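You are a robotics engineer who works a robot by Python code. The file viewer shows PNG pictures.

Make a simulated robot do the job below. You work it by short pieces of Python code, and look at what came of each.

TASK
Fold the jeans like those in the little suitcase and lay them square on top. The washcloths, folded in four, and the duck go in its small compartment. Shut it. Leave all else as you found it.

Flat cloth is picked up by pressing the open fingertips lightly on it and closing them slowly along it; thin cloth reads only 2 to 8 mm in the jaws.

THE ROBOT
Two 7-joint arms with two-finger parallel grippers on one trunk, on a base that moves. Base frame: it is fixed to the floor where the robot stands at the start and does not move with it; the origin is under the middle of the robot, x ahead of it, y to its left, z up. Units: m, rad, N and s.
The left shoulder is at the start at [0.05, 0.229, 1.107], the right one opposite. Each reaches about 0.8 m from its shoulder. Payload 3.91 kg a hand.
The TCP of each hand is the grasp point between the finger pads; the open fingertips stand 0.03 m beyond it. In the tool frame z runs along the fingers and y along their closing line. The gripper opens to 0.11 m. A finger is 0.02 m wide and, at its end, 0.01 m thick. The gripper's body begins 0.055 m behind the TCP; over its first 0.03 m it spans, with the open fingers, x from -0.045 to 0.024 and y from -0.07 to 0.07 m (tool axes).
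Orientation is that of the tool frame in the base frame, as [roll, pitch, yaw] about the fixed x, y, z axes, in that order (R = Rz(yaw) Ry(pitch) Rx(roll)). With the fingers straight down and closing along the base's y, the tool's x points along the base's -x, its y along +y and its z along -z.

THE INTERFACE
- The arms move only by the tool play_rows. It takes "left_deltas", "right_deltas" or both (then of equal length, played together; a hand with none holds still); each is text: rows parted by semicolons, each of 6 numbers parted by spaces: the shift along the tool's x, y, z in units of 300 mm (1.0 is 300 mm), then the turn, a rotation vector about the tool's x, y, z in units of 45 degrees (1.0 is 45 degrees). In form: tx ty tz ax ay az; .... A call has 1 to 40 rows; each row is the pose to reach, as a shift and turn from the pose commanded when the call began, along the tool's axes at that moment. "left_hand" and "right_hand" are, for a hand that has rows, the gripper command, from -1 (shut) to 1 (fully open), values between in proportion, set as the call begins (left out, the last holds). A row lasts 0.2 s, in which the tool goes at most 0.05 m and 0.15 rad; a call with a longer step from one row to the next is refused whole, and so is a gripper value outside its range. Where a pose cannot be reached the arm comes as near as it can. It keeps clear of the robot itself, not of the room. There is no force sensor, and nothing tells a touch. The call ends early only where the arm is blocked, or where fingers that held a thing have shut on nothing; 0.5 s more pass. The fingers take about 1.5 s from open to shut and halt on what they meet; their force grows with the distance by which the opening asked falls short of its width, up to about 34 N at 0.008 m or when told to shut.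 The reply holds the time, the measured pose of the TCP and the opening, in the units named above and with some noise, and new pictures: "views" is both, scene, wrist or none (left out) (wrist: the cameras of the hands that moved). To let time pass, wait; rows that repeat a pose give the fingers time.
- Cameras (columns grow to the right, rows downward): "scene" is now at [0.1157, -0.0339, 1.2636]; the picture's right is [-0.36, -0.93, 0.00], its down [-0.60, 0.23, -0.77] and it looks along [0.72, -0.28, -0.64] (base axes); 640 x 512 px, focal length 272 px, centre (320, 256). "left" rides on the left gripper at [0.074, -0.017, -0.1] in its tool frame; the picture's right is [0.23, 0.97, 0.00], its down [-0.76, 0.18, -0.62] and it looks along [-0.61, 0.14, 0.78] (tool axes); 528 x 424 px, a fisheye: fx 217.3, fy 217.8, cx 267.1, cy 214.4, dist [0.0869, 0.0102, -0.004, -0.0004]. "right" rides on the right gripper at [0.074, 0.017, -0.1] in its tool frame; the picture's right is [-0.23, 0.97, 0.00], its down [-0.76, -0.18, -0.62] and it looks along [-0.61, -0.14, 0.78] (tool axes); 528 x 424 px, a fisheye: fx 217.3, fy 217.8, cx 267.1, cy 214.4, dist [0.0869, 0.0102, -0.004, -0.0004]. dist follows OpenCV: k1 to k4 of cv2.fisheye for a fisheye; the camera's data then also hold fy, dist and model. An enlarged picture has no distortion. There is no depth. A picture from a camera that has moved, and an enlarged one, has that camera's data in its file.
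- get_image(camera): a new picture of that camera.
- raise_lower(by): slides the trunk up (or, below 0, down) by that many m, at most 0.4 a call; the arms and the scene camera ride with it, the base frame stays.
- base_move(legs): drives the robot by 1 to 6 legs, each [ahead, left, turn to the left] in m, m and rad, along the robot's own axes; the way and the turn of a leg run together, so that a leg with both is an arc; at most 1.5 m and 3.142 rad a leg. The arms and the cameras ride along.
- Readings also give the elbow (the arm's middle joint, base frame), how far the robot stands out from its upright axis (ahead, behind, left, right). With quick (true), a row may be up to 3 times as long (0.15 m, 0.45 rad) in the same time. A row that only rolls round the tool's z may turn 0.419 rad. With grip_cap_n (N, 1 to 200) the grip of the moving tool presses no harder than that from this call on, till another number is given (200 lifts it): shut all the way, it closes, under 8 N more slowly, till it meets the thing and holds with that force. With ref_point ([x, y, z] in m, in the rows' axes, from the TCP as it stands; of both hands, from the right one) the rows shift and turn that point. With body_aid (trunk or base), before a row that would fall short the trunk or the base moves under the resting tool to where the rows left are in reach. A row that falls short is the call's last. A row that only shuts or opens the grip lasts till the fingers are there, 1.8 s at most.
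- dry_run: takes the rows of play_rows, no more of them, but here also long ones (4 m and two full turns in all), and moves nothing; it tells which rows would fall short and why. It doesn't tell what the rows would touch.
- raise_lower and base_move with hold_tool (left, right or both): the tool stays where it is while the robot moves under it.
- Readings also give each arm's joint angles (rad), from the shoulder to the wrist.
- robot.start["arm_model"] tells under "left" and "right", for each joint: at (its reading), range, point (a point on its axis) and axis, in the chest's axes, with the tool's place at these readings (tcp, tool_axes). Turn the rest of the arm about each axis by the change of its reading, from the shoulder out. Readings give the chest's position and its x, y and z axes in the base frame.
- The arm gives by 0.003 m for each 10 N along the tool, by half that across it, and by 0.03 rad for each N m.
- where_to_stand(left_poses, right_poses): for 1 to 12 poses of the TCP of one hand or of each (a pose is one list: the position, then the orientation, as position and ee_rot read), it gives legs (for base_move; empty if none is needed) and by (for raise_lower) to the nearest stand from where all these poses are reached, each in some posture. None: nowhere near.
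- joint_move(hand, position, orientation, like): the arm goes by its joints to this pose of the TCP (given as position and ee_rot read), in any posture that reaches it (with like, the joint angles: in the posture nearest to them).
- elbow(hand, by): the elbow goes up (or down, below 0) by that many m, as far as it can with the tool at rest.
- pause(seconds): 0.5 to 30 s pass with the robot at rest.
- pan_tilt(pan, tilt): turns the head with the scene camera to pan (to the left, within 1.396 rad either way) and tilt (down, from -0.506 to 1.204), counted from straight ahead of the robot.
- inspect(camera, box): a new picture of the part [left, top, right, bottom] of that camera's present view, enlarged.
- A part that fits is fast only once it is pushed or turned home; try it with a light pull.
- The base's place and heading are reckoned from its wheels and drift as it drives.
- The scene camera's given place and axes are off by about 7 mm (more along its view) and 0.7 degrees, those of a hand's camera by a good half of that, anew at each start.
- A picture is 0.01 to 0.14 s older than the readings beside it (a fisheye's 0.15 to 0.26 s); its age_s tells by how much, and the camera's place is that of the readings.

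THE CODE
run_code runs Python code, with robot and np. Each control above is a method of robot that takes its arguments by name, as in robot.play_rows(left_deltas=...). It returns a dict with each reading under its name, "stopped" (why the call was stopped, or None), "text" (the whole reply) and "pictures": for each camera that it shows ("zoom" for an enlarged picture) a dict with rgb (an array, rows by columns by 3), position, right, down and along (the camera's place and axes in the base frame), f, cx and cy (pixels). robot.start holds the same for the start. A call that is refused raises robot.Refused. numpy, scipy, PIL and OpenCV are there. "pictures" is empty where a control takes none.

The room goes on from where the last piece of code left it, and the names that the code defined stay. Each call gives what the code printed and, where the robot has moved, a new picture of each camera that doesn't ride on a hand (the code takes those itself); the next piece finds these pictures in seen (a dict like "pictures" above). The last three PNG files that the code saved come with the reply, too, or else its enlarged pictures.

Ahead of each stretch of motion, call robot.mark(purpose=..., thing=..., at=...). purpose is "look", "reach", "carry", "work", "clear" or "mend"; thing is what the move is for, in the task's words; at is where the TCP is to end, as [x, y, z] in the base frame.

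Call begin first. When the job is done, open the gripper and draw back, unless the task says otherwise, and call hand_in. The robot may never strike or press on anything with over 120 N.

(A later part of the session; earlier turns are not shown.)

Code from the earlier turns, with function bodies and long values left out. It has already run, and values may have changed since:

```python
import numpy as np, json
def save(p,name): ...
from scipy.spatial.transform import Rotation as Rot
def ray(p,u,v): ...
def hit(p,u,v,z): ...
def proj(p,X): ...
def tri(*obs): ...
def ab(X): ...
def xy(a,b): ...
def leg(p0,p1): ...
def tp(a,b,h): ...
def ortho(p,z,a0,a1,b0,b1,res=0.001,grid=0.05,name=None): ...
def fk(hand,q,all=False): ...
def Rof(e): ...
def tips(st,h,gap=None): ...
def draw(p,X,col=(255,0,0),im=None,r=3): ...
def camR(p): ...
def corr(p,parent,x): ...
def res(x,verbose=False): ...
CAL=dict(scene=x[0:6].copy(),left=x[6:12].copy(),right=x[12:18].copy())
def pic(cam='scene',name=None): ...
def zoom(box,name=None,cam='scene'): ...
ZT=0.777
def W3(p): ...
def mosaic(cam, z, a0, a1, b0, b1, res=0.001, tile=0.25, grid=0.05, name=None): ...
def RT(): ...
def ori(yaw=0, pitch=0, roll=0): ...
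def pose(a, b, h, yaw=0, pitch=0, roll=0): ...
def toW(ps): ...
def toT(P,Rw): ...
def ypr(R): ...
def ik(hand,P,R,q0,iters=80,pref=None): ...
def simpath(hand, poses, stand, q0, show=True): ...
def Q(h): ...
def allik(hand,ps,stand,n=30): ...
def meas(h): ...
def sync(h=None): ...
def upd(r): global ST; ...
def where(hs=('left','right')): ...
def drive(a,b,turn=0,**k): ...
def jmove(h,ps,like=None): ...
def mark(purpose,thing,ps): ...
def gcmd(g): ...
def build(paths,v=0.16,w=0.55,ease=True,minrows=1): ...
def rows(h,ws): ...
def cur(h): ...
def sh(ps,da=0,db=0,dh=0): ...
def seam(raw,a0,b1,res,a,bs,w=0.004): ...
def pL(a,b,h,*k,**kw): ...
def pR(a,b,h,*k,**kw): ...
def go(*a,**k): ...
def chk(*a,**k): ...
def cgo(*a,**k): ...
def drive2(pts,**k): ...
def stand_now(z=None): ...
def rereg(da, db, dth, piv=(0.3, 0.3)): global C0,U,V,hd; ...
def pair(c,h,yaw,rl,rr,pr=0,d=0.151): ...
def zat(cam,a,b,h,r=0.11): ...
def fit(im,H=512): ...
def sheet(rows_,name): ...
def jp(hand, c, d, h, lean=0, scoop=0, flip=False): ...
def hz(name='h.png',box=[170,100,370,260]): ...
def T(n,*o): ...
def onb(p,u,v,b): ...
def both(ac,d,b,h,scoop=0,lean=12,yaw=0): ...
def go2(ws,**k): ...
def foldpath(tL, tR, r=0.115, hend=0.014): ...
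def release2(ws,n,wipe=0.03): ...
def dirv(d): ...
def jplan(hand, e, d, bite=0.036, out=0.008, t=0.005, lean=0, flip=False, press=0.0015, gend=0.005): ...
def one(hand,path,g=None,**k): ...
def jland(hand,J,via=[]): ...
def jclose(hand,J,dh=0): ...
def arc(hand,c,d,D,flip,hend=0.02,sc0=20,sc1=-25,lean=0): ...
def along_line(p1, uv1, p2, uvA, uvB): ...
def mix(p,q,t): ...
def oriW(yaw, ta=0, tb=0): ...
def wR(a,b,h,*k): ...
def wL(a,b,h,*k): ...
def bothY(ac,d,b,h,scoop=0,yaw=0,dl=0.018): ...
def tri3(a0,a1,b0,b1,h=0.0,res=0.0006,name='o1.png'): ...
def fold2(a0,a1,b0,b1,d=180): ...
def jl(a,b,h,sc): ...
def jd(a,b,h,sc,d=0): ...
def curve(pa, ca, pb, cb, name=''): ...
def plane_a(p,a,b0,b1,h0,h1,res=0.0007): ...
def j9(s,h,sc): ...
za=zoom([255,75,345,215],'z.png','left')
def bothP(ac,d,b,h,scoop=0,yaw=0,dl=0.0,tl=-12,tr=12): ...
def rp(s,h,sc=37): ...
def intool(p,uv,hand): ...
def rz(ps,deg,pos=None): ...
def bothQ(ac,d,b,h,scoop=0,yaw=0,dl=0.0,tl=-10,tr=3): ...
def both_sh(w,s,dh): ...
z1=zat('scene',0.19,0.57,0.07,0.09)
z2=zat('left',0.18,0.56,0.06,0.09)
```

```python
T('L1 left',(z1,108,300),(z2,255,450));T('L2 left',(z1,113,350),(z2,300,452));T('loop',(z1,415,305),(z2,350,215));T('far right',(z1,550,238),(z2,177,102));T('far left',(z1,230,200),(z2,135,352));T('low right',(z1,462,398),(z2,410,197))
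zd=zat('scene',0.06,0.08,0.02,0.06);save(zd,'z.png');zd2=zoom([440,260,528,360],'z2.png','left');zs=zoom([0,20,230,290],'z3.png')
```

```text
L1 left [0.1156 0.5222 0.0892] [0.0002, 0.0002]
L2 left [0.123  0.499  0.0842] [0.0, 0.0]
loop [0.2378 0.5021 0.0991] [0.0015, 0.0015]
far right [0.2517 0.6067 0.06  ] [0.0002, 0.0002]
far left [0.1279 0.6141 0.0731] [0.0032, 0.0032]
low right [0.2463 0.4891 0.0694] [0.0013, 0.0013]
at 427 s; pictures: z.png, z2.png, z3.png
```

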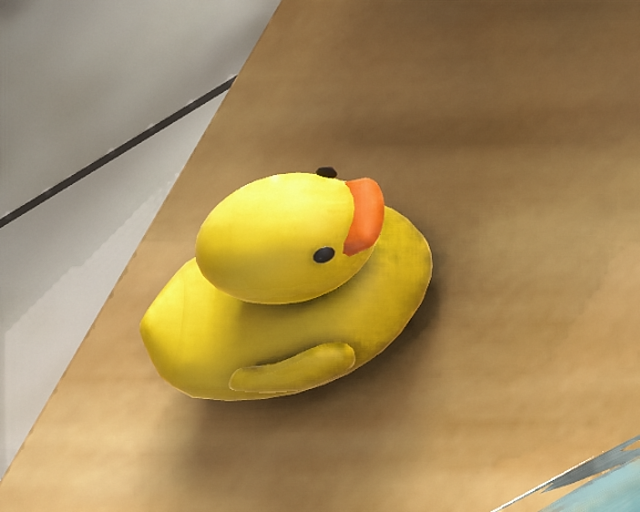

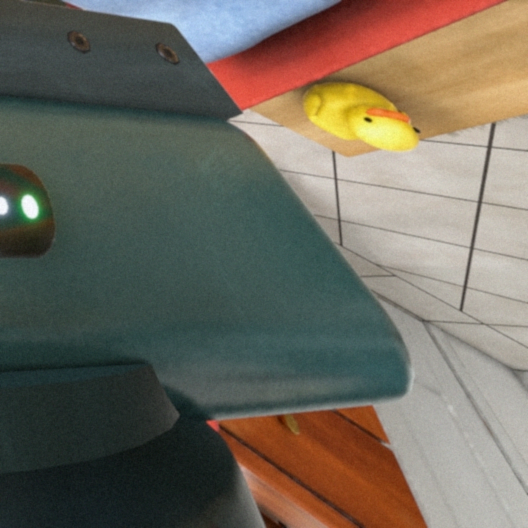

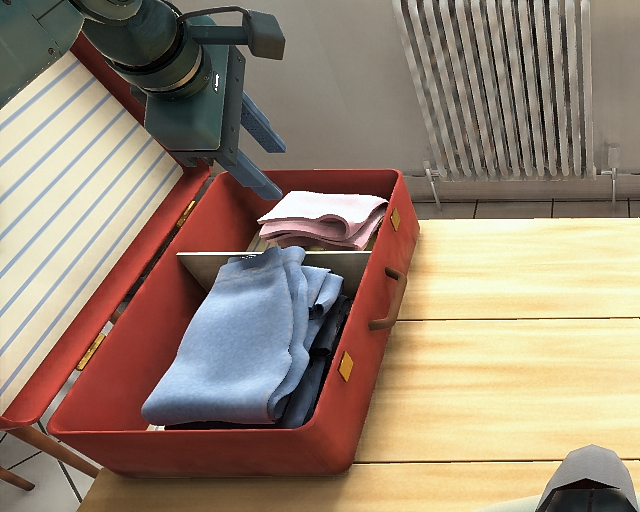

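```python
T('beak',(zd,372,212),(zd2,390,115));T('eye far',(zd,326,173),(zd2,368,119));T('eye near',(zd,323,255),(zd2,418,129));T('head c',(zd,285,238),(zd2,388,133));T('body c',(zd,285,310),(zd2,345,108))
for a0 in (0.40,0.46):
  for z in (1.122,1.05):
    print(a0,z)
    for ln in (15,25):
        simpath('left',[pose(0.10,0.40,0.2,8,ln),pose(0.073,0.56,0.04,8,ln)],(a0,-0.175,z,0),[1.3,0.6,-1.4,1.2,1.5,-1.2,0.3],show=False)
        o=simpath('left',[pose(0.073,0.56,0.04,8,ln)],(a0,-0.175,z,0),[1.3,0.4,-1.4,0.8,1.5,-1.2,0.1])
```

```text
beak [0.0956 0.088  0.0339] [0.0023, 0.0023]
eye far [0.0852 0.0966 0.0393] [0.0012, 0.0012]
eye near [0.0964 0.0746 0.0394] [0.0008, 0.0008]
head c [0.082  0.0794 0.0391] [0.0023, 0.0023]
body c [0.0619 0.0708 0.0071] [0.0005, 0.0005]
0.4 1.122
l [0.073 0.56  0.04 ] [ 8. 15.  0.] err 0.0335 [ 1.4   0.19 -1.36  0.1   1.36 -1.15  0.05] elb [0.13 0.18 0.3 ]
l [0.073 0.56  0.04 ] [ 8. 25.  0.] err 0.0001 [ 1.37  0.3  -1.42  0.33  1.34 -0.99  0.2 ] elb [0.1  0.17 0.29]
0.4 1.05
l [0.073 0.56  0.04 ] [ 8. 15.  0.] err 0.0269 [ 1.52  0.19 -1.33  0.1   1.32 -1.27  0.05] elb [0.13 0.18 0.26]
l [0.073 0.56  0.04 ] [ 8. 25.  0.] err 0.0000 [ 1.48  0.39 -1.44  0.52  1.32 -1.13  0.29] elb [0.07 0.17 0.25]
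0.46 1.122
l [0.073 0.56  0.04 ] [ 8. 15.  0.] err 0.0423 [ 1.4   0.29 -1.37  0.12  1.41 -1.13 -0.04] elb [0.16 0.17 0.3 ]
l [0.073 0.56  0.04 ] [ 8. 25.  0.] err 0.0075 [ 1.35  0.38 -1.32  0.31  1.32 -0.99  0.07] elb [0.13 0.16 0.29]
0.46 1.05
l [0.073 0.56  0.04 ] [ 8. 15.  0.] err 0.0367 [ 1.52  0.29 -1.35  0.11  1.37 -1.26 -0.04] elb [0.16 0.18 0.26]
l [0.073 0.56  0.04 ] [ 8. 25.  0.] err 0.0002 [ 1.49  0.32 -1.29  0.17  1.31 -1.1  -0.02] elb [0.15 0.17 0.25]
at 427 s; pictures: none, as the robot has not moved
```

```python
def along(ps,s): return (ps[0]+ps[1][:,2]*s,ps[1])
HD=np.array([0.081,0.080,0.040]);YD=117;LN=26
G=along(pose(*HD,YD,LN),0.008)
path=[pose(0.185,0.30,0.19,103,10,-10),along(G,-0.10),along(G,-0.05),G]
o=simpath('left',path,stand_now(),Q('left'))
```

```text
l [0.185 0.3   0.19 ] [103.  10. -10.] err 0.0000 [ 1.49  1.09 -1.28  1.8   1.33 -1.82  2.43] elb [0.05 0.04 0.34]
l [0.1169 0.0983 0.1227] [117.  26.   0.] err 0.0000 [ 1.39  1.52 -1.49  2.27  1.35 -1.93  2.77] elb [ 0.01 -0.09  0.34]
l [0.0974 0.0884 0.0777] [117.  26.   0.] err 0.0000 [ 1.28  1.57 -1.55  2.25  1.22 -1.78  2.74] elb [ 0.01 -0.11  0.34]
l [0.0779 0.0784 0.0328] [117.  26.   0.] err 0.0000 [ 1.19  1.59 -1.63  2.19  1.12 -1.63  2.72] elb [ 0.01 -0.11  0.34]
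at 427 s; pictures: none, as the robot has not moved
```

```python
path=[pose(0.185,0.30,0.19,103,8,-10),along(pose(*HD,YD,20),-0.10),along(G,-0.055)]
mark('reach','duck',G)
one('left',path,0.056,v=[0.18,0.16,0.09]);where(['left'])
zd3=zoom([180,70,360,260],'z.png','left');zd4=zat('scene',0.08,0.08,0.04,0.07);save(zd4,'z2.png')
```

```text
left tip [0.099  0.0899 0.082 ] ypr [117.1  26.2  -0.3] gap 0.0560 | off cmd mm [-0.4  0.5 -0.3] rot [ 0.2  0.3 -0. ] q [ 1.14  1.57 -1.4   2.25  1.23 -1.8   2.74]
chest [ 0.5495 -0.1756  1.1227] turn -0.1 t 431.0
at 431 s; pictures: scene, z.png, z2.png
```

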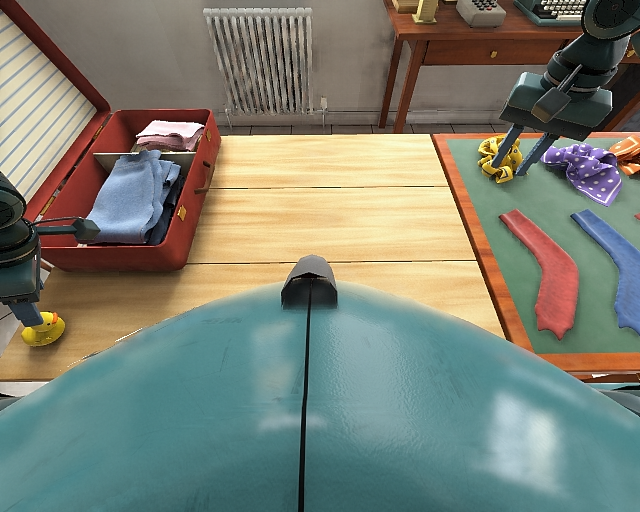

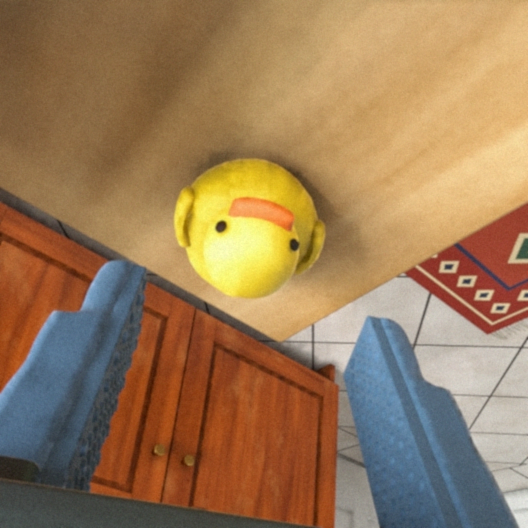

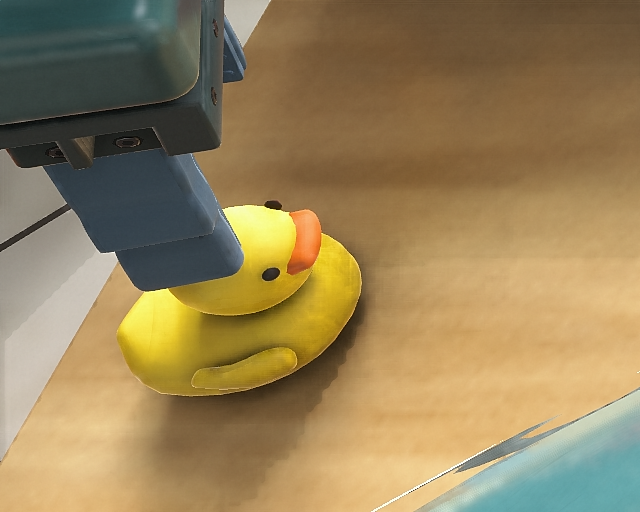

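```python
e1=T('eye near',(zd,323,255),(zd3,221,227));e2=T('eye far',(zd,326,173),(zd3,294,244));
e1b=T('eye near',(zd2,418,129),(zd3,221,227));e2b=T('eye far',(zd2,368,119),(zd3,294,244))
hc=T('head',(zd,283,238),(zd3,248,246));hc2=T('head',(zd2,388,133),(zd3,248,246))
o,d1=ray(zd3,198,236);_,d2=ray(zd3,299,258);dist=np.linalg.norm(W3([hc[0],hc[1],hc[2]+ZT])-o);print('dia',np.arccos(d1@d2/np.linalg.norm(d1)/np.linalg.norm(d2))*dist,dist)
_,d1=ray(zd3,174,217);_,d2=ray(zd3,325,243);print('body w',np.arccos(d1@d2/np.linalg.norm(d1)/np.linalg.norm(d2))*(dist+0.02))
print(G[1].T@(hc-G[0]),G[1].T@(hc2-G[0]))
print('tail',[ab(hit(zd,139,328,ZT+h))[:2] for h in (0.012,0.02)],'front',ab(hit(zd,432,255,ZT+0.008))[:2])
```

```text
eye near [0.0667 0.0838 0.0142] [0.0039, 0.0039]
eye far [0.1122 0.0872 0.0622] [0.0011, 0.0011]
eye near [0.1097 0.1076 0.0647] [0.0021, 0.0021]
eye far [0.06   0.0457 0.0006] [0.003, 0.003]
head [0.0803 0.0806 0.0351] [0.0003, 0.0003]
head [0.0838 0.0835 0.0422] [0.0019, 0.0019]
dia 0.03503953801699566 0.18761184134770426
body w 0.05677876583158109
[ 0.0018 -0.0009 -0.0034] [ 0.0027 -0.0019 -0.0118]
tail [array([0.0319, 0.0649]), array([0.0406, 0.0624])] front [0.0954 0.085 ]
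at 431 s; pictures: none, as the robot has not moved
```

```python
T('eye near',(zd,323,255),(zd3,294,244));T('eye far',(zd,326,173),(zd3,221,227))
G2=along(pose(0.0812,0.0812,0.0375,YD,LN),0.009)
one('left',[G2],0.048,v=0.06)
one('left',[G2],0.027,v=0.05,hold=3);where(['left'])
zd3=zoom([180,70,360,260],'z.png','left');zd4=zat('scene',0.08,0.08,0.04,0.07);save(zd4,'z2.png')
```

```text
eye near [0.0973 0.0742 0.0405] [0.001, 0.001]
eye far [0.0875 0.0958 0.0414] [0.0011, 0.0011]
left tip [0.0769 0.0799 0.0298] ypr [117.1  26.2  -0.3] gap 0.0314 | off cmd mm [-0.8  0.5  0.4] rot [ 0.2  0.3 -0. ] q [ 1.03  1.59 -1.48  2.18  1.11 -1.62  2.73]
chest [ 0.5495 -0.1755  1.1226] turn -0.1 t 433.6
at 434 s; pictures: scene, z.png, z2.png
```

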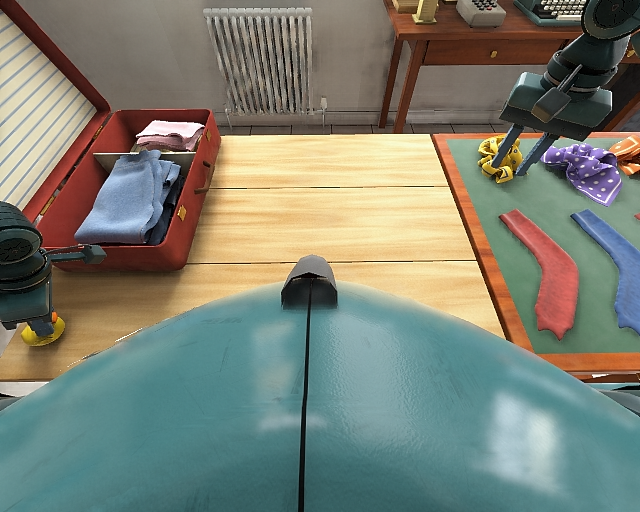

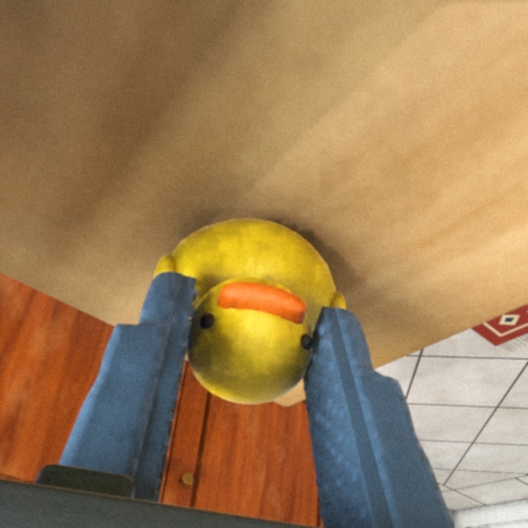

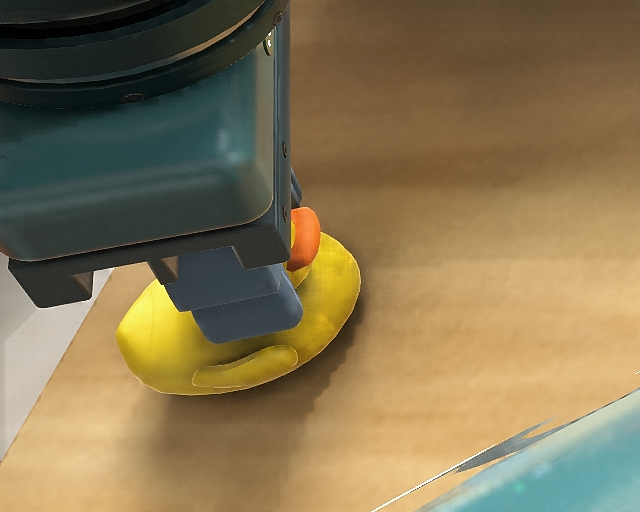

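```python
p1=[sh(G2,da=0.01,dh=0.05),pose(0.16,0.16,0.165,90,24),pose(0.24,0.29,0.185,45,26),pose(0.27,0.38,0.18,10,26)]
o=simpath('left',p1,stand_now(),Q('left'))
o2=simpath('left',[pose(0.12,0.38,0.18,10,26),pose(0.085,0.50,0.16,6,26),pose(0.073,0.545,0.11,4,26),pose(0.073,0.553,0.04,4,27)],(0.40,-0.1755,1.122,0),o[-1][0])
```

```text
l [0.0877 0.0794 0.0794] [117.  26.   0.] err 0.0000 [ 1.11  1.62 -1.39  2.26  1.22 -1.76  2.71] elb [ 0.01 -0.12  0.35]
l [0.16  0.16  0.165] [90. 24.  0.] err 0.0000 [ 1.64  1.35 -1.57  2.27  1.36 -1.94  2.44] elb [ 0.02 -0.04  0.35]
l [0.24  0.29  0.185] [45. 26. -0.] err 0.0000 [ 1.68  1.04 -1.57  2.06  1.22 -1.72  1.76] elb [0.06 0.05 0.36]
l [0.27 0.38 0.18] [10. 26.  0.] err 0.0000 [ 1.65  0.96 -1.57  1.79  1.24 -1.39  1.03] elb [0.08 0.07 0.36]
l [0.12 0.38 0.18] [10. 26.  0.] err 0.0000 [ 1.65  0.96 -1.56  1.79  1.24 -1.39  1.03] elb [-0.07  0.07  0.36]
l [0.085 0.5   0.16 ] [ 6. 26.  0.] err 0.0000 [ 1.58  0.7  -1.55  1.14  1.32 -1.21  0.58] elb [-0.01  0.12  0.35]
l [0.073 0.545 0.11 ] [ 4. 26. -0.] err 0.0000 [ 1.49  0.52 -1.53  0.75  1.38 -1.09  0.33] elb [0.03 0.15 0.32]
l [0.073 0.553 0.04 ] [ 4. 27.  0.] err 0.0000 [ 1.37  0.44 -1.52  0.58  1.38 -0.94  0.26] elb [0.06 0.16 0.29]
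at 434 s; pictures: none, as the robot has not moved
```

```python
mark('carry','duck',pose(0.073,0.553,0.04,4,27))
one('left',p1,v=[0.08,0.16,0.18,0.16],w=0.68);where(['left'])
drive2([(0.40,-0.1765,0)]);where()
ps_=pic('scene','s.png');pl=pic('left','l.png')
```

```text
left tip [0.2698 0.3806 0.1803] ypr [ 9.9 26.3  0.1] gap 0.0314 | off cmd mm [-0.2  0.6  0.3] rot [ 0.3  0.1 -0. ] q [ 1.49  0.96 -1.36  1.8   1.17 -1.47  1.  ]
chest [ 0.5494 -0.1755  1.123 ] turn -0.1 t 437.7
left tip [0.123  0.3821 0.1802] ypr [10.  26.2  0.1] gap 0.0314 | off cmd mm [0. 0. 0.] rot [0. 0. 0.] q [ 1.49  0.96 -1.36  1.79  1.17 -1.47  1.  ]
right tip [0.734  0.2917 0.1692] ypr [-30.1   0.1   0.1] gap 0.0298 | off cmd mm [0. 0. 0.] rot [0. 0. 0.] q [ 1.41  1.05 -1.22  1.71  1.52 -1.78  1.16]
chest [ 0.4029 -0.1737  1.1231] turn -0.3 t 439.7
at 440 s; pictures: scene, s.png, l.png
```

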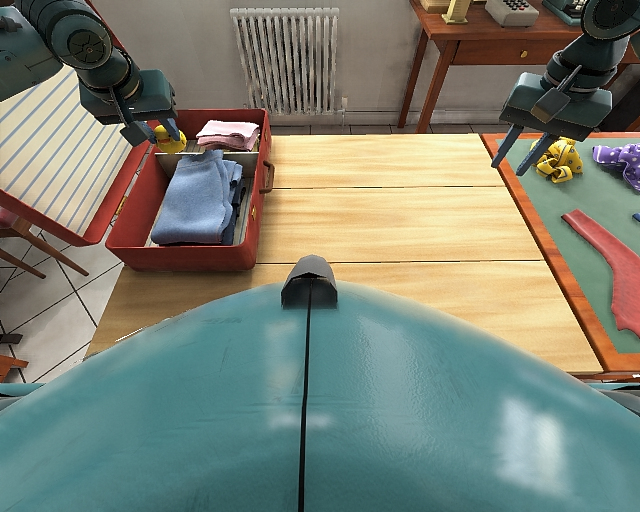

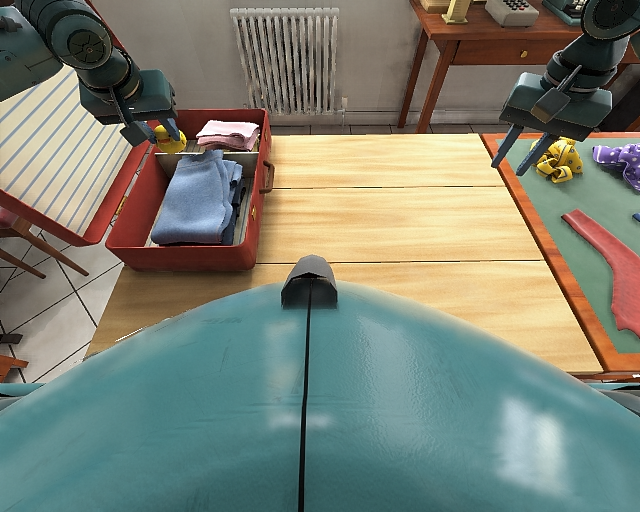

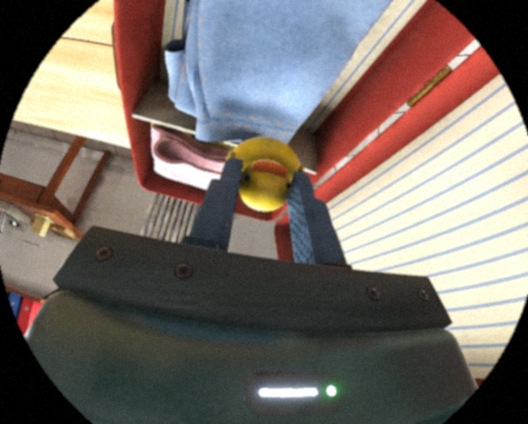

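```python
zs=zoom([90,90,290,280],'z.png');zl=zoom([250,20,500,230],'z2.png','left');zl2=zoom([110,20,330,220],'z3.png','left')
print('right end',ab(hit(ps_,481,134,ZT-0.005)),ab(hit(ps_,600,372,ZT-0.005)),'seams',ab(hit(ps_,400,187,ZT-0.005)),ab(hit(ps_,400,262,ZT-0.005)))
```

```text
right end [0.9032 0.6666 0.772 ] [ 0.8819 -0.0041  0.772 ] seams [0.6191 0.4433 0.772 ] [0.5802 0.2182 0.772 ]
at 440 s; pictures: z.png, z2.png, z3.png
```

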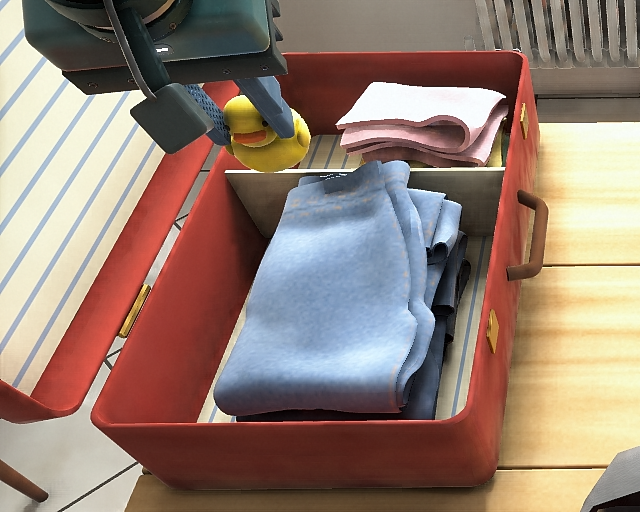

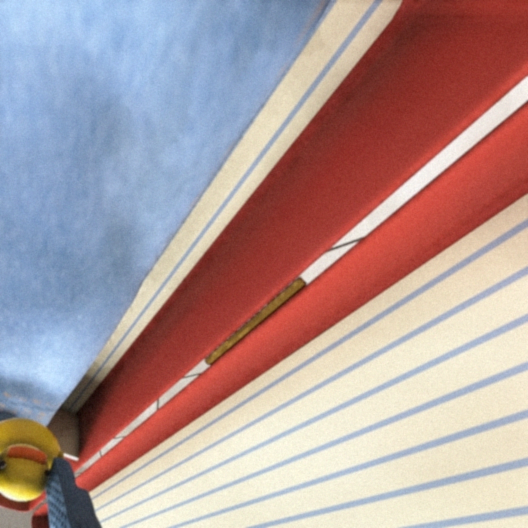

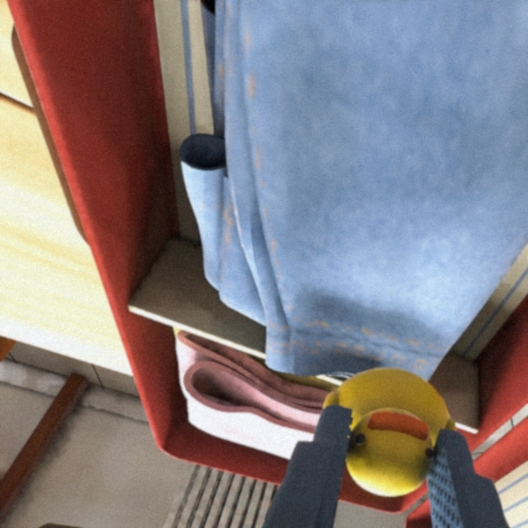

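```python
T('div left',(zs,226,171),(zl2,476,431));T('div right',(zs,504,168),(zl2,129,307));T('hinge near end',(zs,122,335),(zl,303,283));T('hinge far end',(zs,148,287),(zl,209,362))
T('waist right',(zs,380,161),(zl2,268,370));T('waist left',(zs,300,179),(zl2,432,372));T('pink left',(zs,336,127),(z1,108,300)) if False else None
T('div floor left',(zs,266,240),(zl,76,411))
print(ab(hit(zs,336,127,ZT+0.089)),ab(hit(zs,92,415,ZT+0.092)),ab(hit(zs,470,425,ZT+0.092)),ab(hit(zs,527,52,ZT+0.092)))
```

```text
div left [0.0216 0.4792 0.0739] [0.0004, 0.0004]
div right [0.2681 0.4735 0.0789] [0.0004, 0.0004]
hinge near end [0.0133 0.2797 0.0854] [0.0013, 0.0013]
hinge far end [0.014  0.3276 0.0854] [0.0016, 0.0016]
waist right [0.1794 0.4381 0.1161] [0.0026, 0.0026]
waist left [0.0975 0.4322 0.0926] [0.0115, 0.0115]
div floor left [0.0312 0.4656 0.0081] [0.0007, 0.0007]
[0.1149 0.5197 0.866 ] [0.0285 0.2038 0.869 ] [0.2786 0.1926 0.869 ] [0.2758 0.6342 0.869 ]
at 440 s; pictures: none, as the robot has not moved
```

```python
one('left',[pose(0.088,0.50,0.172,5,26),pose(0.073,0.545,0.135,2,26),pose(0.072,0.551,0.095,1,26)],v=[0.15,0.12,0.08]);where(['left'])
zs=zoom([110,70,250,190],'z.png');zl=zoom([160,50,400,270],'z2.png','left')
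```

```text
left tip [0.0716 0.5513 0.0955] ypr [ 1.1 26.  -0.1] gap 0.0314 | off cmd mm [-0.4  0.3  0.5] rot [ 0.  -0.1  0.1] q [ 1.4   0.5  -1.34  0.68  1.27 -1.1   0.21]
chest [ 0.4024 -0.1736  1.1238] turn -0.3 t 442.2
at 442 s; pictures: scene, z.png, z2.png
```

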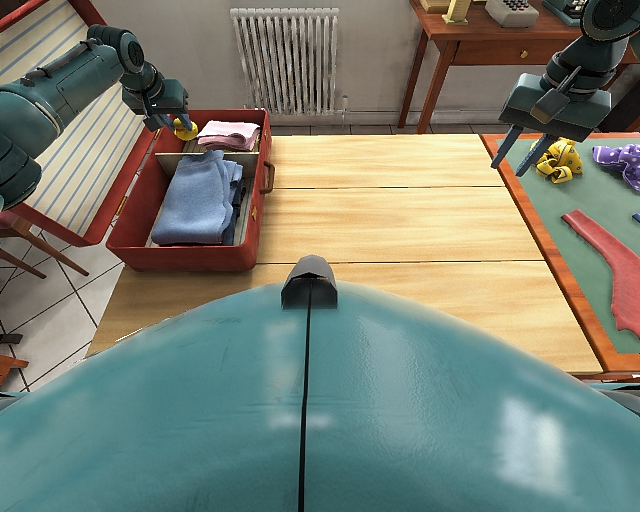

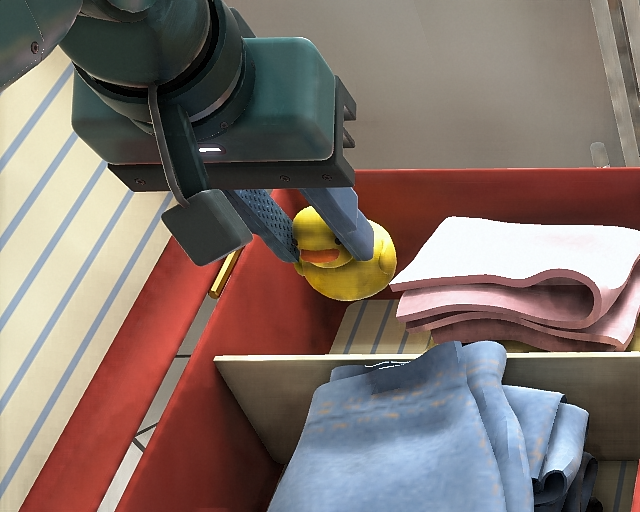

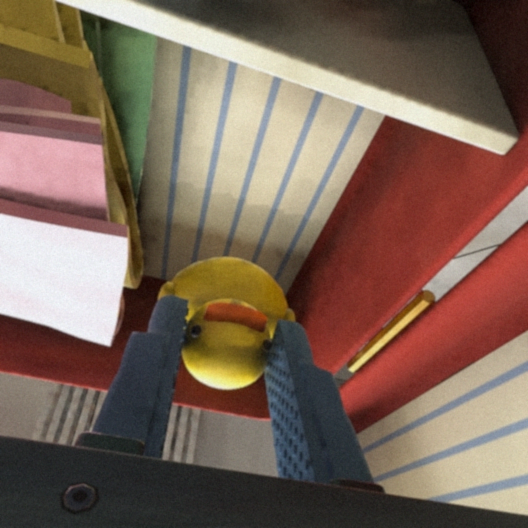

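```python
for uv in ((385,117),(292,285),(157,40),(142,190),(135,285)): print(uv,ab(hit(zl,*uv,ZT+0.004))[:2])
T('floor corner',(zs,347,303),(zl,292,287))
P=pose(0.071,0.551,0.039,1,25.5)
one('left',[sh(P,dh=0.012),P],v=[0.07,0.03]);where(['left'])
zs=zoom([110,70,250,190],'z.png');zl=zoom([160,50,400,270],'z2.png','left')
```

```text
(385, 117) [0.0252 0.5112]
(292, 285) [0.025  0.6132]
(157, 40) [0.1176 0.5113]
(142, 190) [0.1221 0.5742]
(135, 285) [0.1257 0.6487]
floor corner [0.0288 0.618  0.0072] [0.0062, 0.0062]
left tip [0.0707 0.5514 0.039 ] ypr [ 1.2 25.5 -0.1] gap 0.0314 | off cmd mm [-0.3  0.4  0. ] rot [-0.  -0.1  0.2] q [ 1.32  0.44 -1.32  0.55  1.27 -1.01  0.14]
chest [ 0.4023 -0.1736  1.1238] turn -0.3 t 443.6
at 444 s; pictures: scene, z.png, z2.png
```

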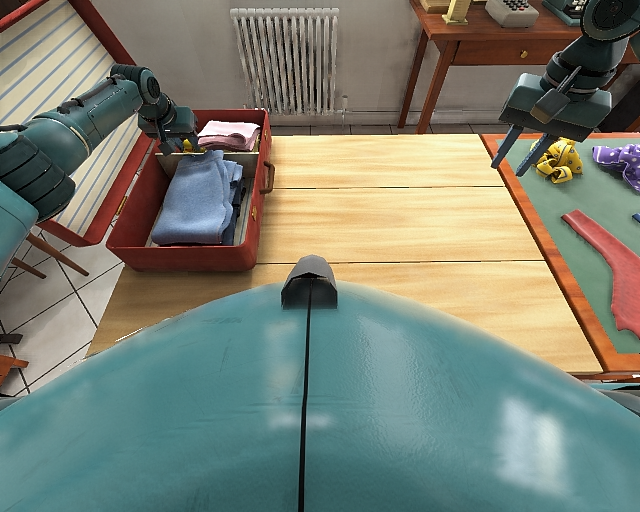

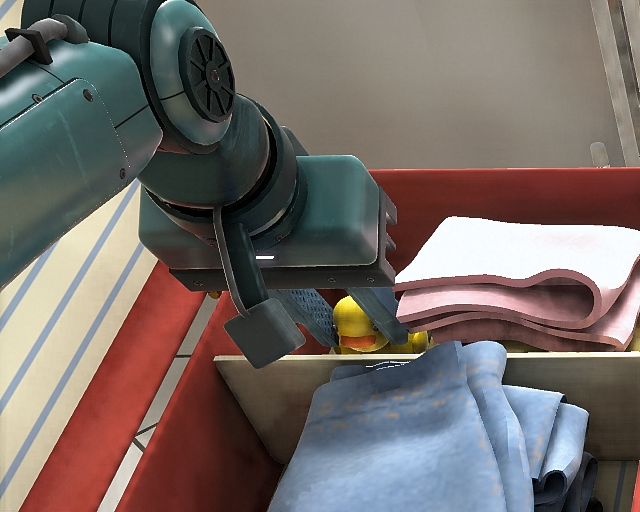

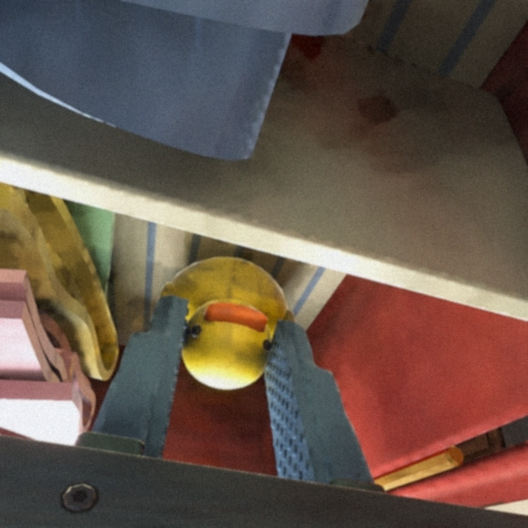

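```python
P=pose(0.071,0.551,0.0355,1,25.5)
one('left',[P],v=0.02);where(['left'])
mark('clear','duck',pose(0.085,0.48,0.19,3,22))
one('left',[P],0.046,v=0.05,hold=1);where(['left'])
zl=zoom([160,50,400,270],'z3.png','left')
one('left',[pose(0.071,0.54,0.085,1,25),pose(0.074,0.52,0.14,2,24),pose(0.085,0.48,0.19,3,20)],v=[0.07,0.12,0.14]);where(['left'])
zs=zoom([110,70,290,210],'z.png');zl=zoom([130,50,400,270],'z2.png','left')
```

```text
left tip [0.0709 0.5516 0.0373] ypr [ 1.2 25.6 -0.1] gap 0.0314 | off cmd mm [-0.1  0.6  1.8] rot [ 0.1 -0.1  0.2] q [ 1.31  0.43 -1.31  0.54  1.26 -1.    0.14]
chest [ 0.4025 -0.1739  1.1238] turn -0.3 t 444.1
left tip [0.0707 0.5515 0.0354] ypr [ 1.2 25.7 -0. ] gap 0.0464 | off cmd mm [-0.3  0.5 -0.1] rot [ 0.2 -0.   0.2] q [ 1.31  0.43 -1.31  0.54  1.26 -1.    0.14]
chest [ 0.4024 -0.1736  1.1237] turn -0.3 t 444.8
left tip [0.0846 0.4799 0.1899] ypr [ 3.2 20.  -0. ] gap 0.0464 | off cmd mm [-0.4 -0.1 -0.1] rot [-0.  -0.   0.2] q [ 1.54  0.71 -1.33  1.13  1.3  -1.45  0.47]
chest [ 0.4023 -0.1736  1.123 ] turn -0.3 t 447.1
at 447 s; pictures: scene, z3.png, z.png, z2.png
```

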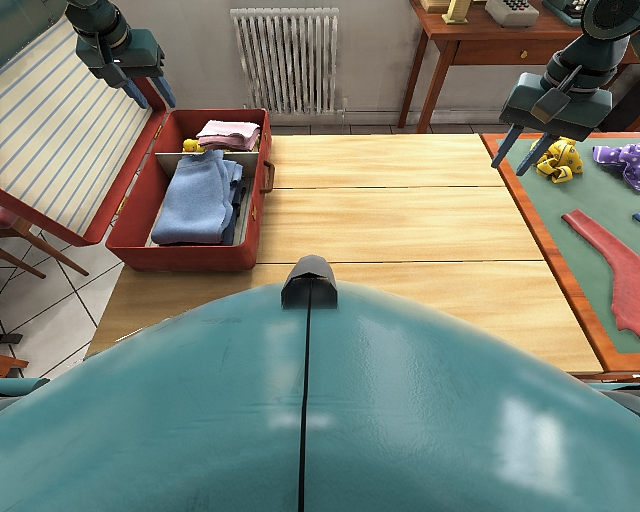

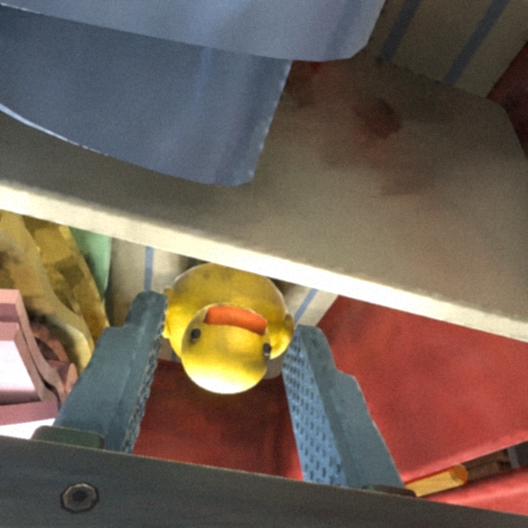

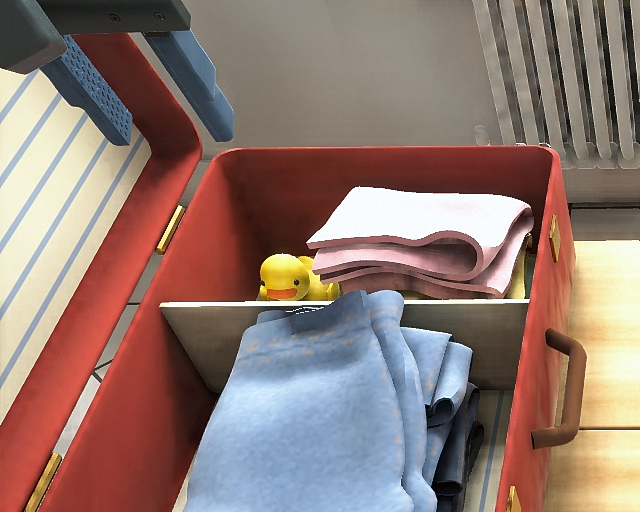

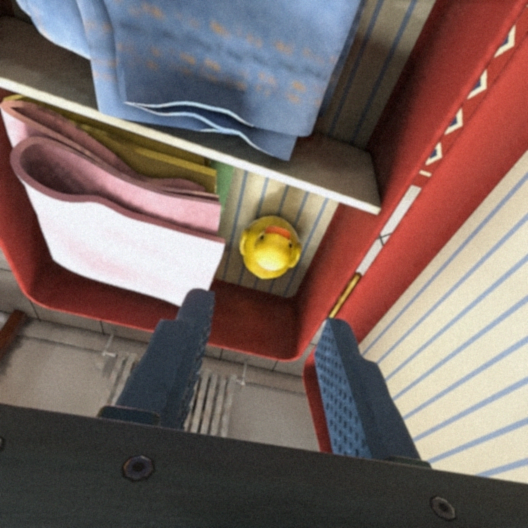

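```python
ps0=pic('scene');zs0=zoom([0,0,170,260])
robot.mark(purpose='look',thing='suitcase lid',at=[round(float(x),3) for x in toW(cur('left'))[0]])
r=upd(robot.pan_tilt(pan=0.7,tilt=0.6));sync()
ps1=pic('scene','s.png');pl=pic('left','l.png')
```

```text
at 449 s; pictures: scene, s.png, l.png
```

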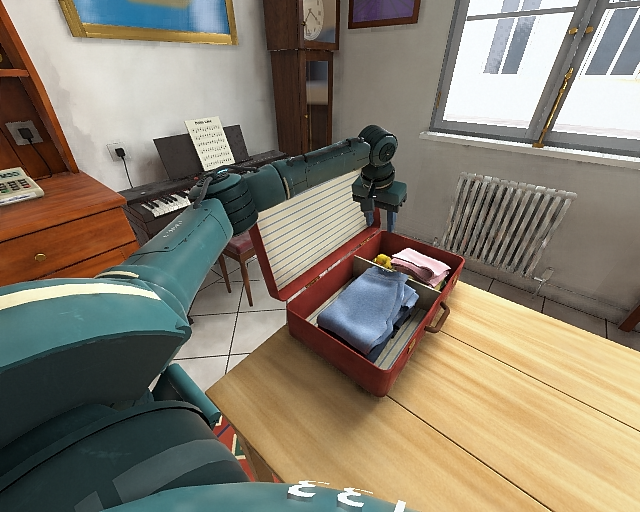

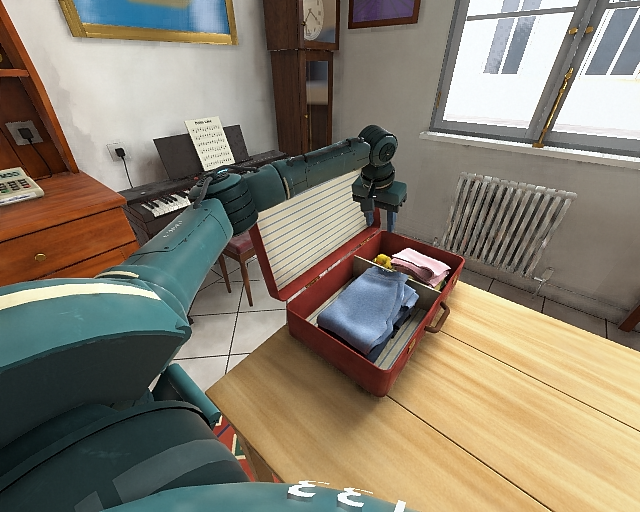

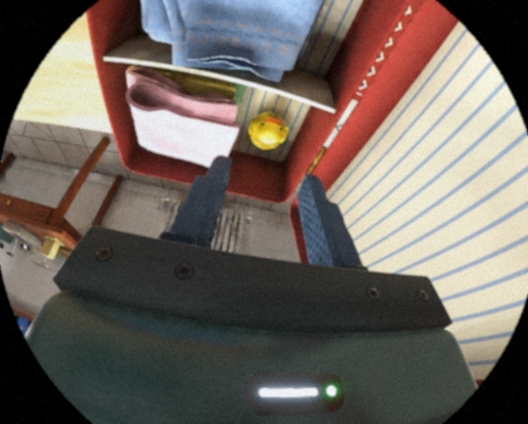

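```python
z5=zoom([235,190,345,320],'z.png');save(zs0,'z2.png');save(robot.start['pictures']['scene'],'z3.png')
```

```text
at 449 s; pictures: z.png, z2.png, z3.png
```

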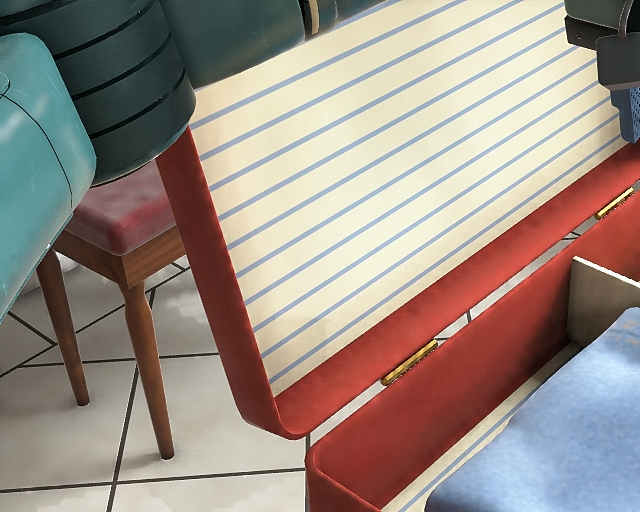

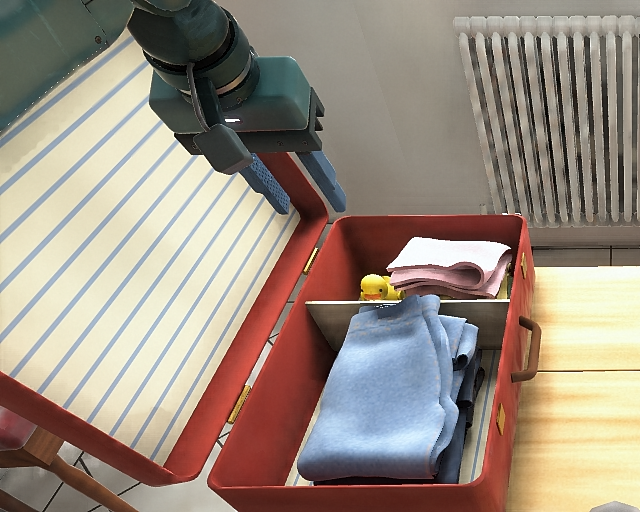

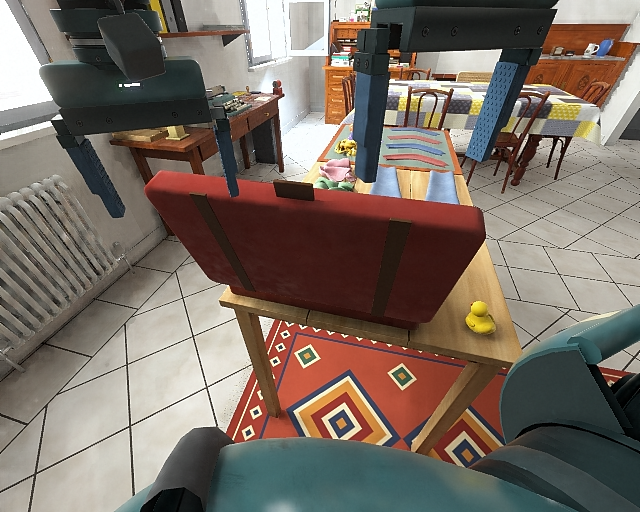

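```python
def onB(p,uv,b):
    o,d=ray(p,*uv);o2=ab(o);d2=ab(o+d)-o2;t=(b-o2[1])/d2[1];X=o2+t*d2;X[2]-=ZT;return X
print('base near rim',onB(z5,(312,465),0.205),onB(z5,(380,510),0.2),onB(zs0,(208,484),0.21),onB(zs0,(470,487),0.2))
for b in (0.195,0.205):
    print(b,'rim',onB(z5,(189,128),b),onB(z5,(275,410),b),onB(zs0,(2,376),b),onB(zs0,(160,467),b))
    print(b,'back',onB(z5,(156,160),b),onB(z5,(238,410),b),onB(zs0,(0,405),b),onB(zs0,(140,483),b))
print('hinge',T('h',(z5,384,382),(zs0,231,420)),T('h',(z5,436,343),(zs0,248,387)))
print(ab(hit(z5,384,382,ZT+0.086)),ab(hit(z5,598,218,ZT+0.086)),ab(hit(zs0,231,420,ZT+0.086)),ab(hit(zs0,306,271,ZT+0.086)))
st=robot.start['pictures']['scene'];stc=corr(st,st,CAL['scene'])
for uv in ((146,190),(160,171),(486,211),(274,181),(313,184),(275,196),(313,200)): print(uv,[ab(hit(stc,*uv,ZT+h))[:2].round(3) for h in (0.32,0.335,0.35)])
```

```text
base near rim [0.0263 0.205  0.0851] [0.0818 0.2    0.0918] [0.0165 0.21   0.0775] [0.2624 0.2    0.0827]
0.195 rim [-0.0268  0.195   0.2817] [0.0121 0.195  0.1252] [-0.0171  0.195   0.2283] [0.0132 0.195  0.1244]
0.195 back [-0.058   0.195   0.2534] [-0.0202  0.195   0.1064] [-0.0458  0.195   0.2003] [-0.021   0.195   0.1014]
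0.205 rim [-0.0405  0.205   0.2731] [-0.0002  0.205   0.1109] [-0.0324  0.205   0.2188] [-0.001   0.205   0.1111]
0.205 back [-0.0729  0.205   0.2438] [-0.0337  0.205   0.0914] [-0.0621  0.205   0.1898] [-0.0364  0.205   0.0873]
h [-0.0074  0.3023  0.0619] [0.0003, 0.0003]
h [-0.0011  0.3454  0.0688] [0.0014, 0.0014]
hinge [-0.0074  0.3023  0.0619] [-0.0011  0.3454  0.0688]
[0.0115 0.2818 0.863 ] [0.012  0.5229 0.863 ] [0.0157 0.2811 0.863 ] [0.0146 0.5231 0.863 ]
(146, 190) [array([-0.056,  0.646]), array([-0.081,  0.619]), array([-0.106,  0.591])]
(160, 171) [array([0.006, 0.671]), array([-0.024,  0.642]), array([-0.054,  0.612])]
(486, 211) [array([-0.009,  0.192]), array([-0.037,  0.203]), array([-0.066,  0.215])]
(274, 181) [array([0.013, 0.481]), array([-0.018,  0.467]), array([-0.048,  0.454])]
(313, 184) [array([0.016, 0.421]), array([-0.015,  0.413]), array([-0.046,  0.405])]
(275, 196) [array([-0.032,  0.463]), array([-0.058,  0.451]), array([-0.085,  0.439])]
(313, 200) [array([-0.031,  0.409]), array([-0.058,  0.402]), array([-0.084,  0.395])]
at 449 s; pictures: none, as the robot has not moved
```

```python
HG=np.array([0.013,0.086])
def lidp(th,phi,Rr,nn,b,lean):
    t=np.radians(th);p=HG+Rr*np.array([np.cos(t),np.sin(t)])+nn*np.array([-np.sin(t),np.cos(t)])
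    return (np.array([p[0],b,p[1]]),Rot.from_euler('y',90-phi,degrees=True).as_matrix()@ori(0,lean))
def armpts(hand,q,stand):
    Rc=Rot.from_euler('z',90+stand[3],degrees=True).as_matrix();c=np.array([stand[0],stand[1],stand[2]-ZT]);_,_,pts,_=fk(hand,q,True);return pts@Rc.T+c
def liddist(P,th):
    t=np.radians(th);r_=(P[:,[0,2]]-HG)@[np.cos(t),np.sin(t)];n_=(P[:,[0,2]]-HG)@[-np.sin(t),np.cos(t)]
    d=np.c_[np.maximum(0,np.maximum(-r_,r_-0.265)),np.maximum(0,np.maximum(-n_,n_-0.042)),np.maximum(0,np.maximum(0.198-P[:,1],P[:,1]-0.65))];return np.linalg.norm(d,axis=1).min()
def simlid(seq,ths,stand,q0):
    o=simpath('left',seq,stand,q0,show=False)
    for (q,e),th,ps in zip(o,ths,seq):
        P=armpts('left',q,stand);print(th,ps[0].round(3),'err %.4f'%e,q.round(2),'elb',P[3].round(2),'wr',P[5].round(2),'clear %.3f'%liddist(np.linspace(P[3],P[5],20),th))
for lean in (42,52):
    ths=[104,104,104,104,85,65,45,25,10,0];phis=[90,90,100,104,88,72,56,42,32,26]
    seq=[pose(0.09,0.41,0.31,0,30),pose(0.02,0.36,0.42,0,38),along(lidp(104,104,0.278,0.018,0.43,lean),-0.06)]+[lidp(t,p,0.278,0.018,0.43,lean) for t,p in zip(ths[3:],phis[3:])]
    print(lean);simlid(seq,ths,stand_now(),Q('left'))
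```

```text
42
104 [0.09 0.41 0.31] err 0.0001 [ 1.69  0.94 -1.24  1.58  1.33 -1.57  0.61] elb [-0.06  0.07  0.38] wr [0.09 0.3  0.5 ] clear 0.096
104 [0.02 0.36 0.42] err 0.0000 [ 1.87  1.1  -1.14  1.6   1.41 -1.68  0.46] elb [-0.09  0.03  0.4 ] wr [0.02 0.22 0.59] clear 0.161
104 [-0.083  0.39   0.395] err 0.0000 [ 1.74  1.22 -1.08  1.28  1.58 -1.46  0.17] elb [-0.11 -0.    0.38] wr [-0.12  0.24  0.55] clear 0.154
104 [-0.072  0.43   0.351] err 0.0000 [ 1.66  1.16 -1.12  1.23  1.57 -1.33  0.16] elb [-0.1   0.02  0.37] wr [-0.11  0.28  0.51] clear 0.116
85 [0.019 0.43  0.365] err 0.0000 [ 1.74  1.05 -1.22  1.53  1.28 -1.43  0.43] elb [-0.09  0.04  0.38] wr [0.02 0.28 0.53] clear 0.109
65 [0.114 0.43  0.346] err 0.0000 [ 1.78  0.84 -1.36  1.69  1.03 -1.59  0.64] elb [-0.04  0.09  0.4 ] wr [0.16 0.28 0.5 ] clear 0.108
45 [0.197 0.43  0.295] err 0.0000 [ 1.76  0.57 -1.55  1.71  0.83 -1.74  0.79] elb [0.02 0.14 0.4 ] wr [0.29 0.28 0.43] clear 0.112
25 [0.257 0.43  0.22 ] err 0.0000 [ 1.67  0.31 -1.75  1.6   0.69 -1.83  0.88] elb [0.1  0.18 0.37] wr [0.38 0.28 0.33] clear 0.115
10 [0.284 0.43  0.152] err 0.0000 [ 1.57  0.12 -1.92  1.43  0.62 -1.84  0.92] elb [0.16 0.19 0.34] wr [0.42 0.28 0.24] clear 0.116
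0 [0.291 0.43  0.104] err 0.0000 [ 1.48  0.02 -2.02  1.28  0.57 -1.83  0.93] elb [0.19 0.19 0.31] wr [0.44 0.28 0.18] clear 0.117
52
104 [0.09 0.41 0.31] err 0.0001 [ 1.69  0.94 -1.24  1.58  1.33 -1.57  0.61] elb [-0.06  0.07  0.38] wr [0.09 0.3  0.5 ] clear 0.096
104 [0.02 0.36 0.42] err 0.0000 [ 1.87  1.1  -1.14  1.6   1.41 -1.68  0.46] elb [-0.09  0.03  0.4 ] wr [0.02 0.22 0.59] clear 0.161
104 [-0.081  0.383  0.387] err 0.0002 [ 1.64  1.38 -1.08  1.51  1.6  -1.2   0.26] elb [-0.13 -0.05  0.36] wr [-0.11  0.21  0.52] clear 0.154
104 [-0.072  0.43   0.351] err 0.0000 [ 1.58  1.28 -1.13  1.41  1.56 -1.09  0.24] elb [-0.12 -0.02  0.36] wr [-0.1   0.26  0.48] clear 0.112
85 [0.019 0.43  0.365] err 0.0000 [ 1.67  1.16 -1.2   1.69  1.19 -1.24  0.51] elb [-0.1   0.02  0.37] wr [0.02 0.26 0.5 ] clear 0.102
65 [0.114 0.43  0.346] err 0.0000 [ 1.71  0.94 -1.33  1.84  0.89 -1.46  0.7 ] elb [-0.06  0.08  0.38] wr [0.16 0.26 0.47] clear 0.095
45 [0.197 0.43  0.295] err 0.0000 [ 1.68  0.66 -1.51  1.86  0.65 -1.67  0.81] elb [0.   0.13 0.38] wr [0.27 0.26 0.41] clear 0.092
25 [0.257 0.43  0.22 ] err 0.0000 [ 1.6   0.4  -1.71  1.74  0.47 -1.79  0.87] elb [0.07 0.17 0.35] wr [0.36 0.26 0.31] clear 0.091
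10 [0.284 0.43  0.152] err 0.0000 [ 1.49  0.23 -1.87  1.58  0.37 -1.82  0.89] elb [0.12 0.18 0.32] wr [0.4  0.26 0.22] clear 0.090
0 [0.291 0.43  0.104] err 0.0000 [ 1.41  0.14 -1.96  1.44  0.31 -1.81  0.9 ] elb [0.15 0.18 0.29] wr [0.41 0.26 0.16] clear 0.090
at 449 s; pictures: none, as the robot has not moved
```

```python
LE=44
G=lidp(104,104,0.278,0.018,0.43,LE)
path=[pose(0.09,0.41,0.31,0,30),pose(0.025,0.365,0.415,0,39),along(G,-0.07)]
mark('reach','suitcase lid',G)
one('left',path,0.04,v=[0.18,0.16,0.12]);where(['left'])
z5=zat('scene',-0.06,0.40,0.36,0.10);save(z5,'z.png');zl=zoom([150,50,390,270],'z2.png','left');pl=pic('left','l.png')
```

```text
left tip [-0.0843  0.3815  0.4008] ypr [ 12.7  42.4 -19.1] gap 0.0404 | off cmd mm [-0.4  0.1  0.5] rot [ 0.   0.  -0.4] q [ 1.72  1.25 -1.05  1.33  1.59 -1.44  0.18]
chest [ 0.4025 -0.1735  1.1221] turn -0.3 t 451.6
at 452 s; pictures: scene, z.png, z2.png, l.png
```

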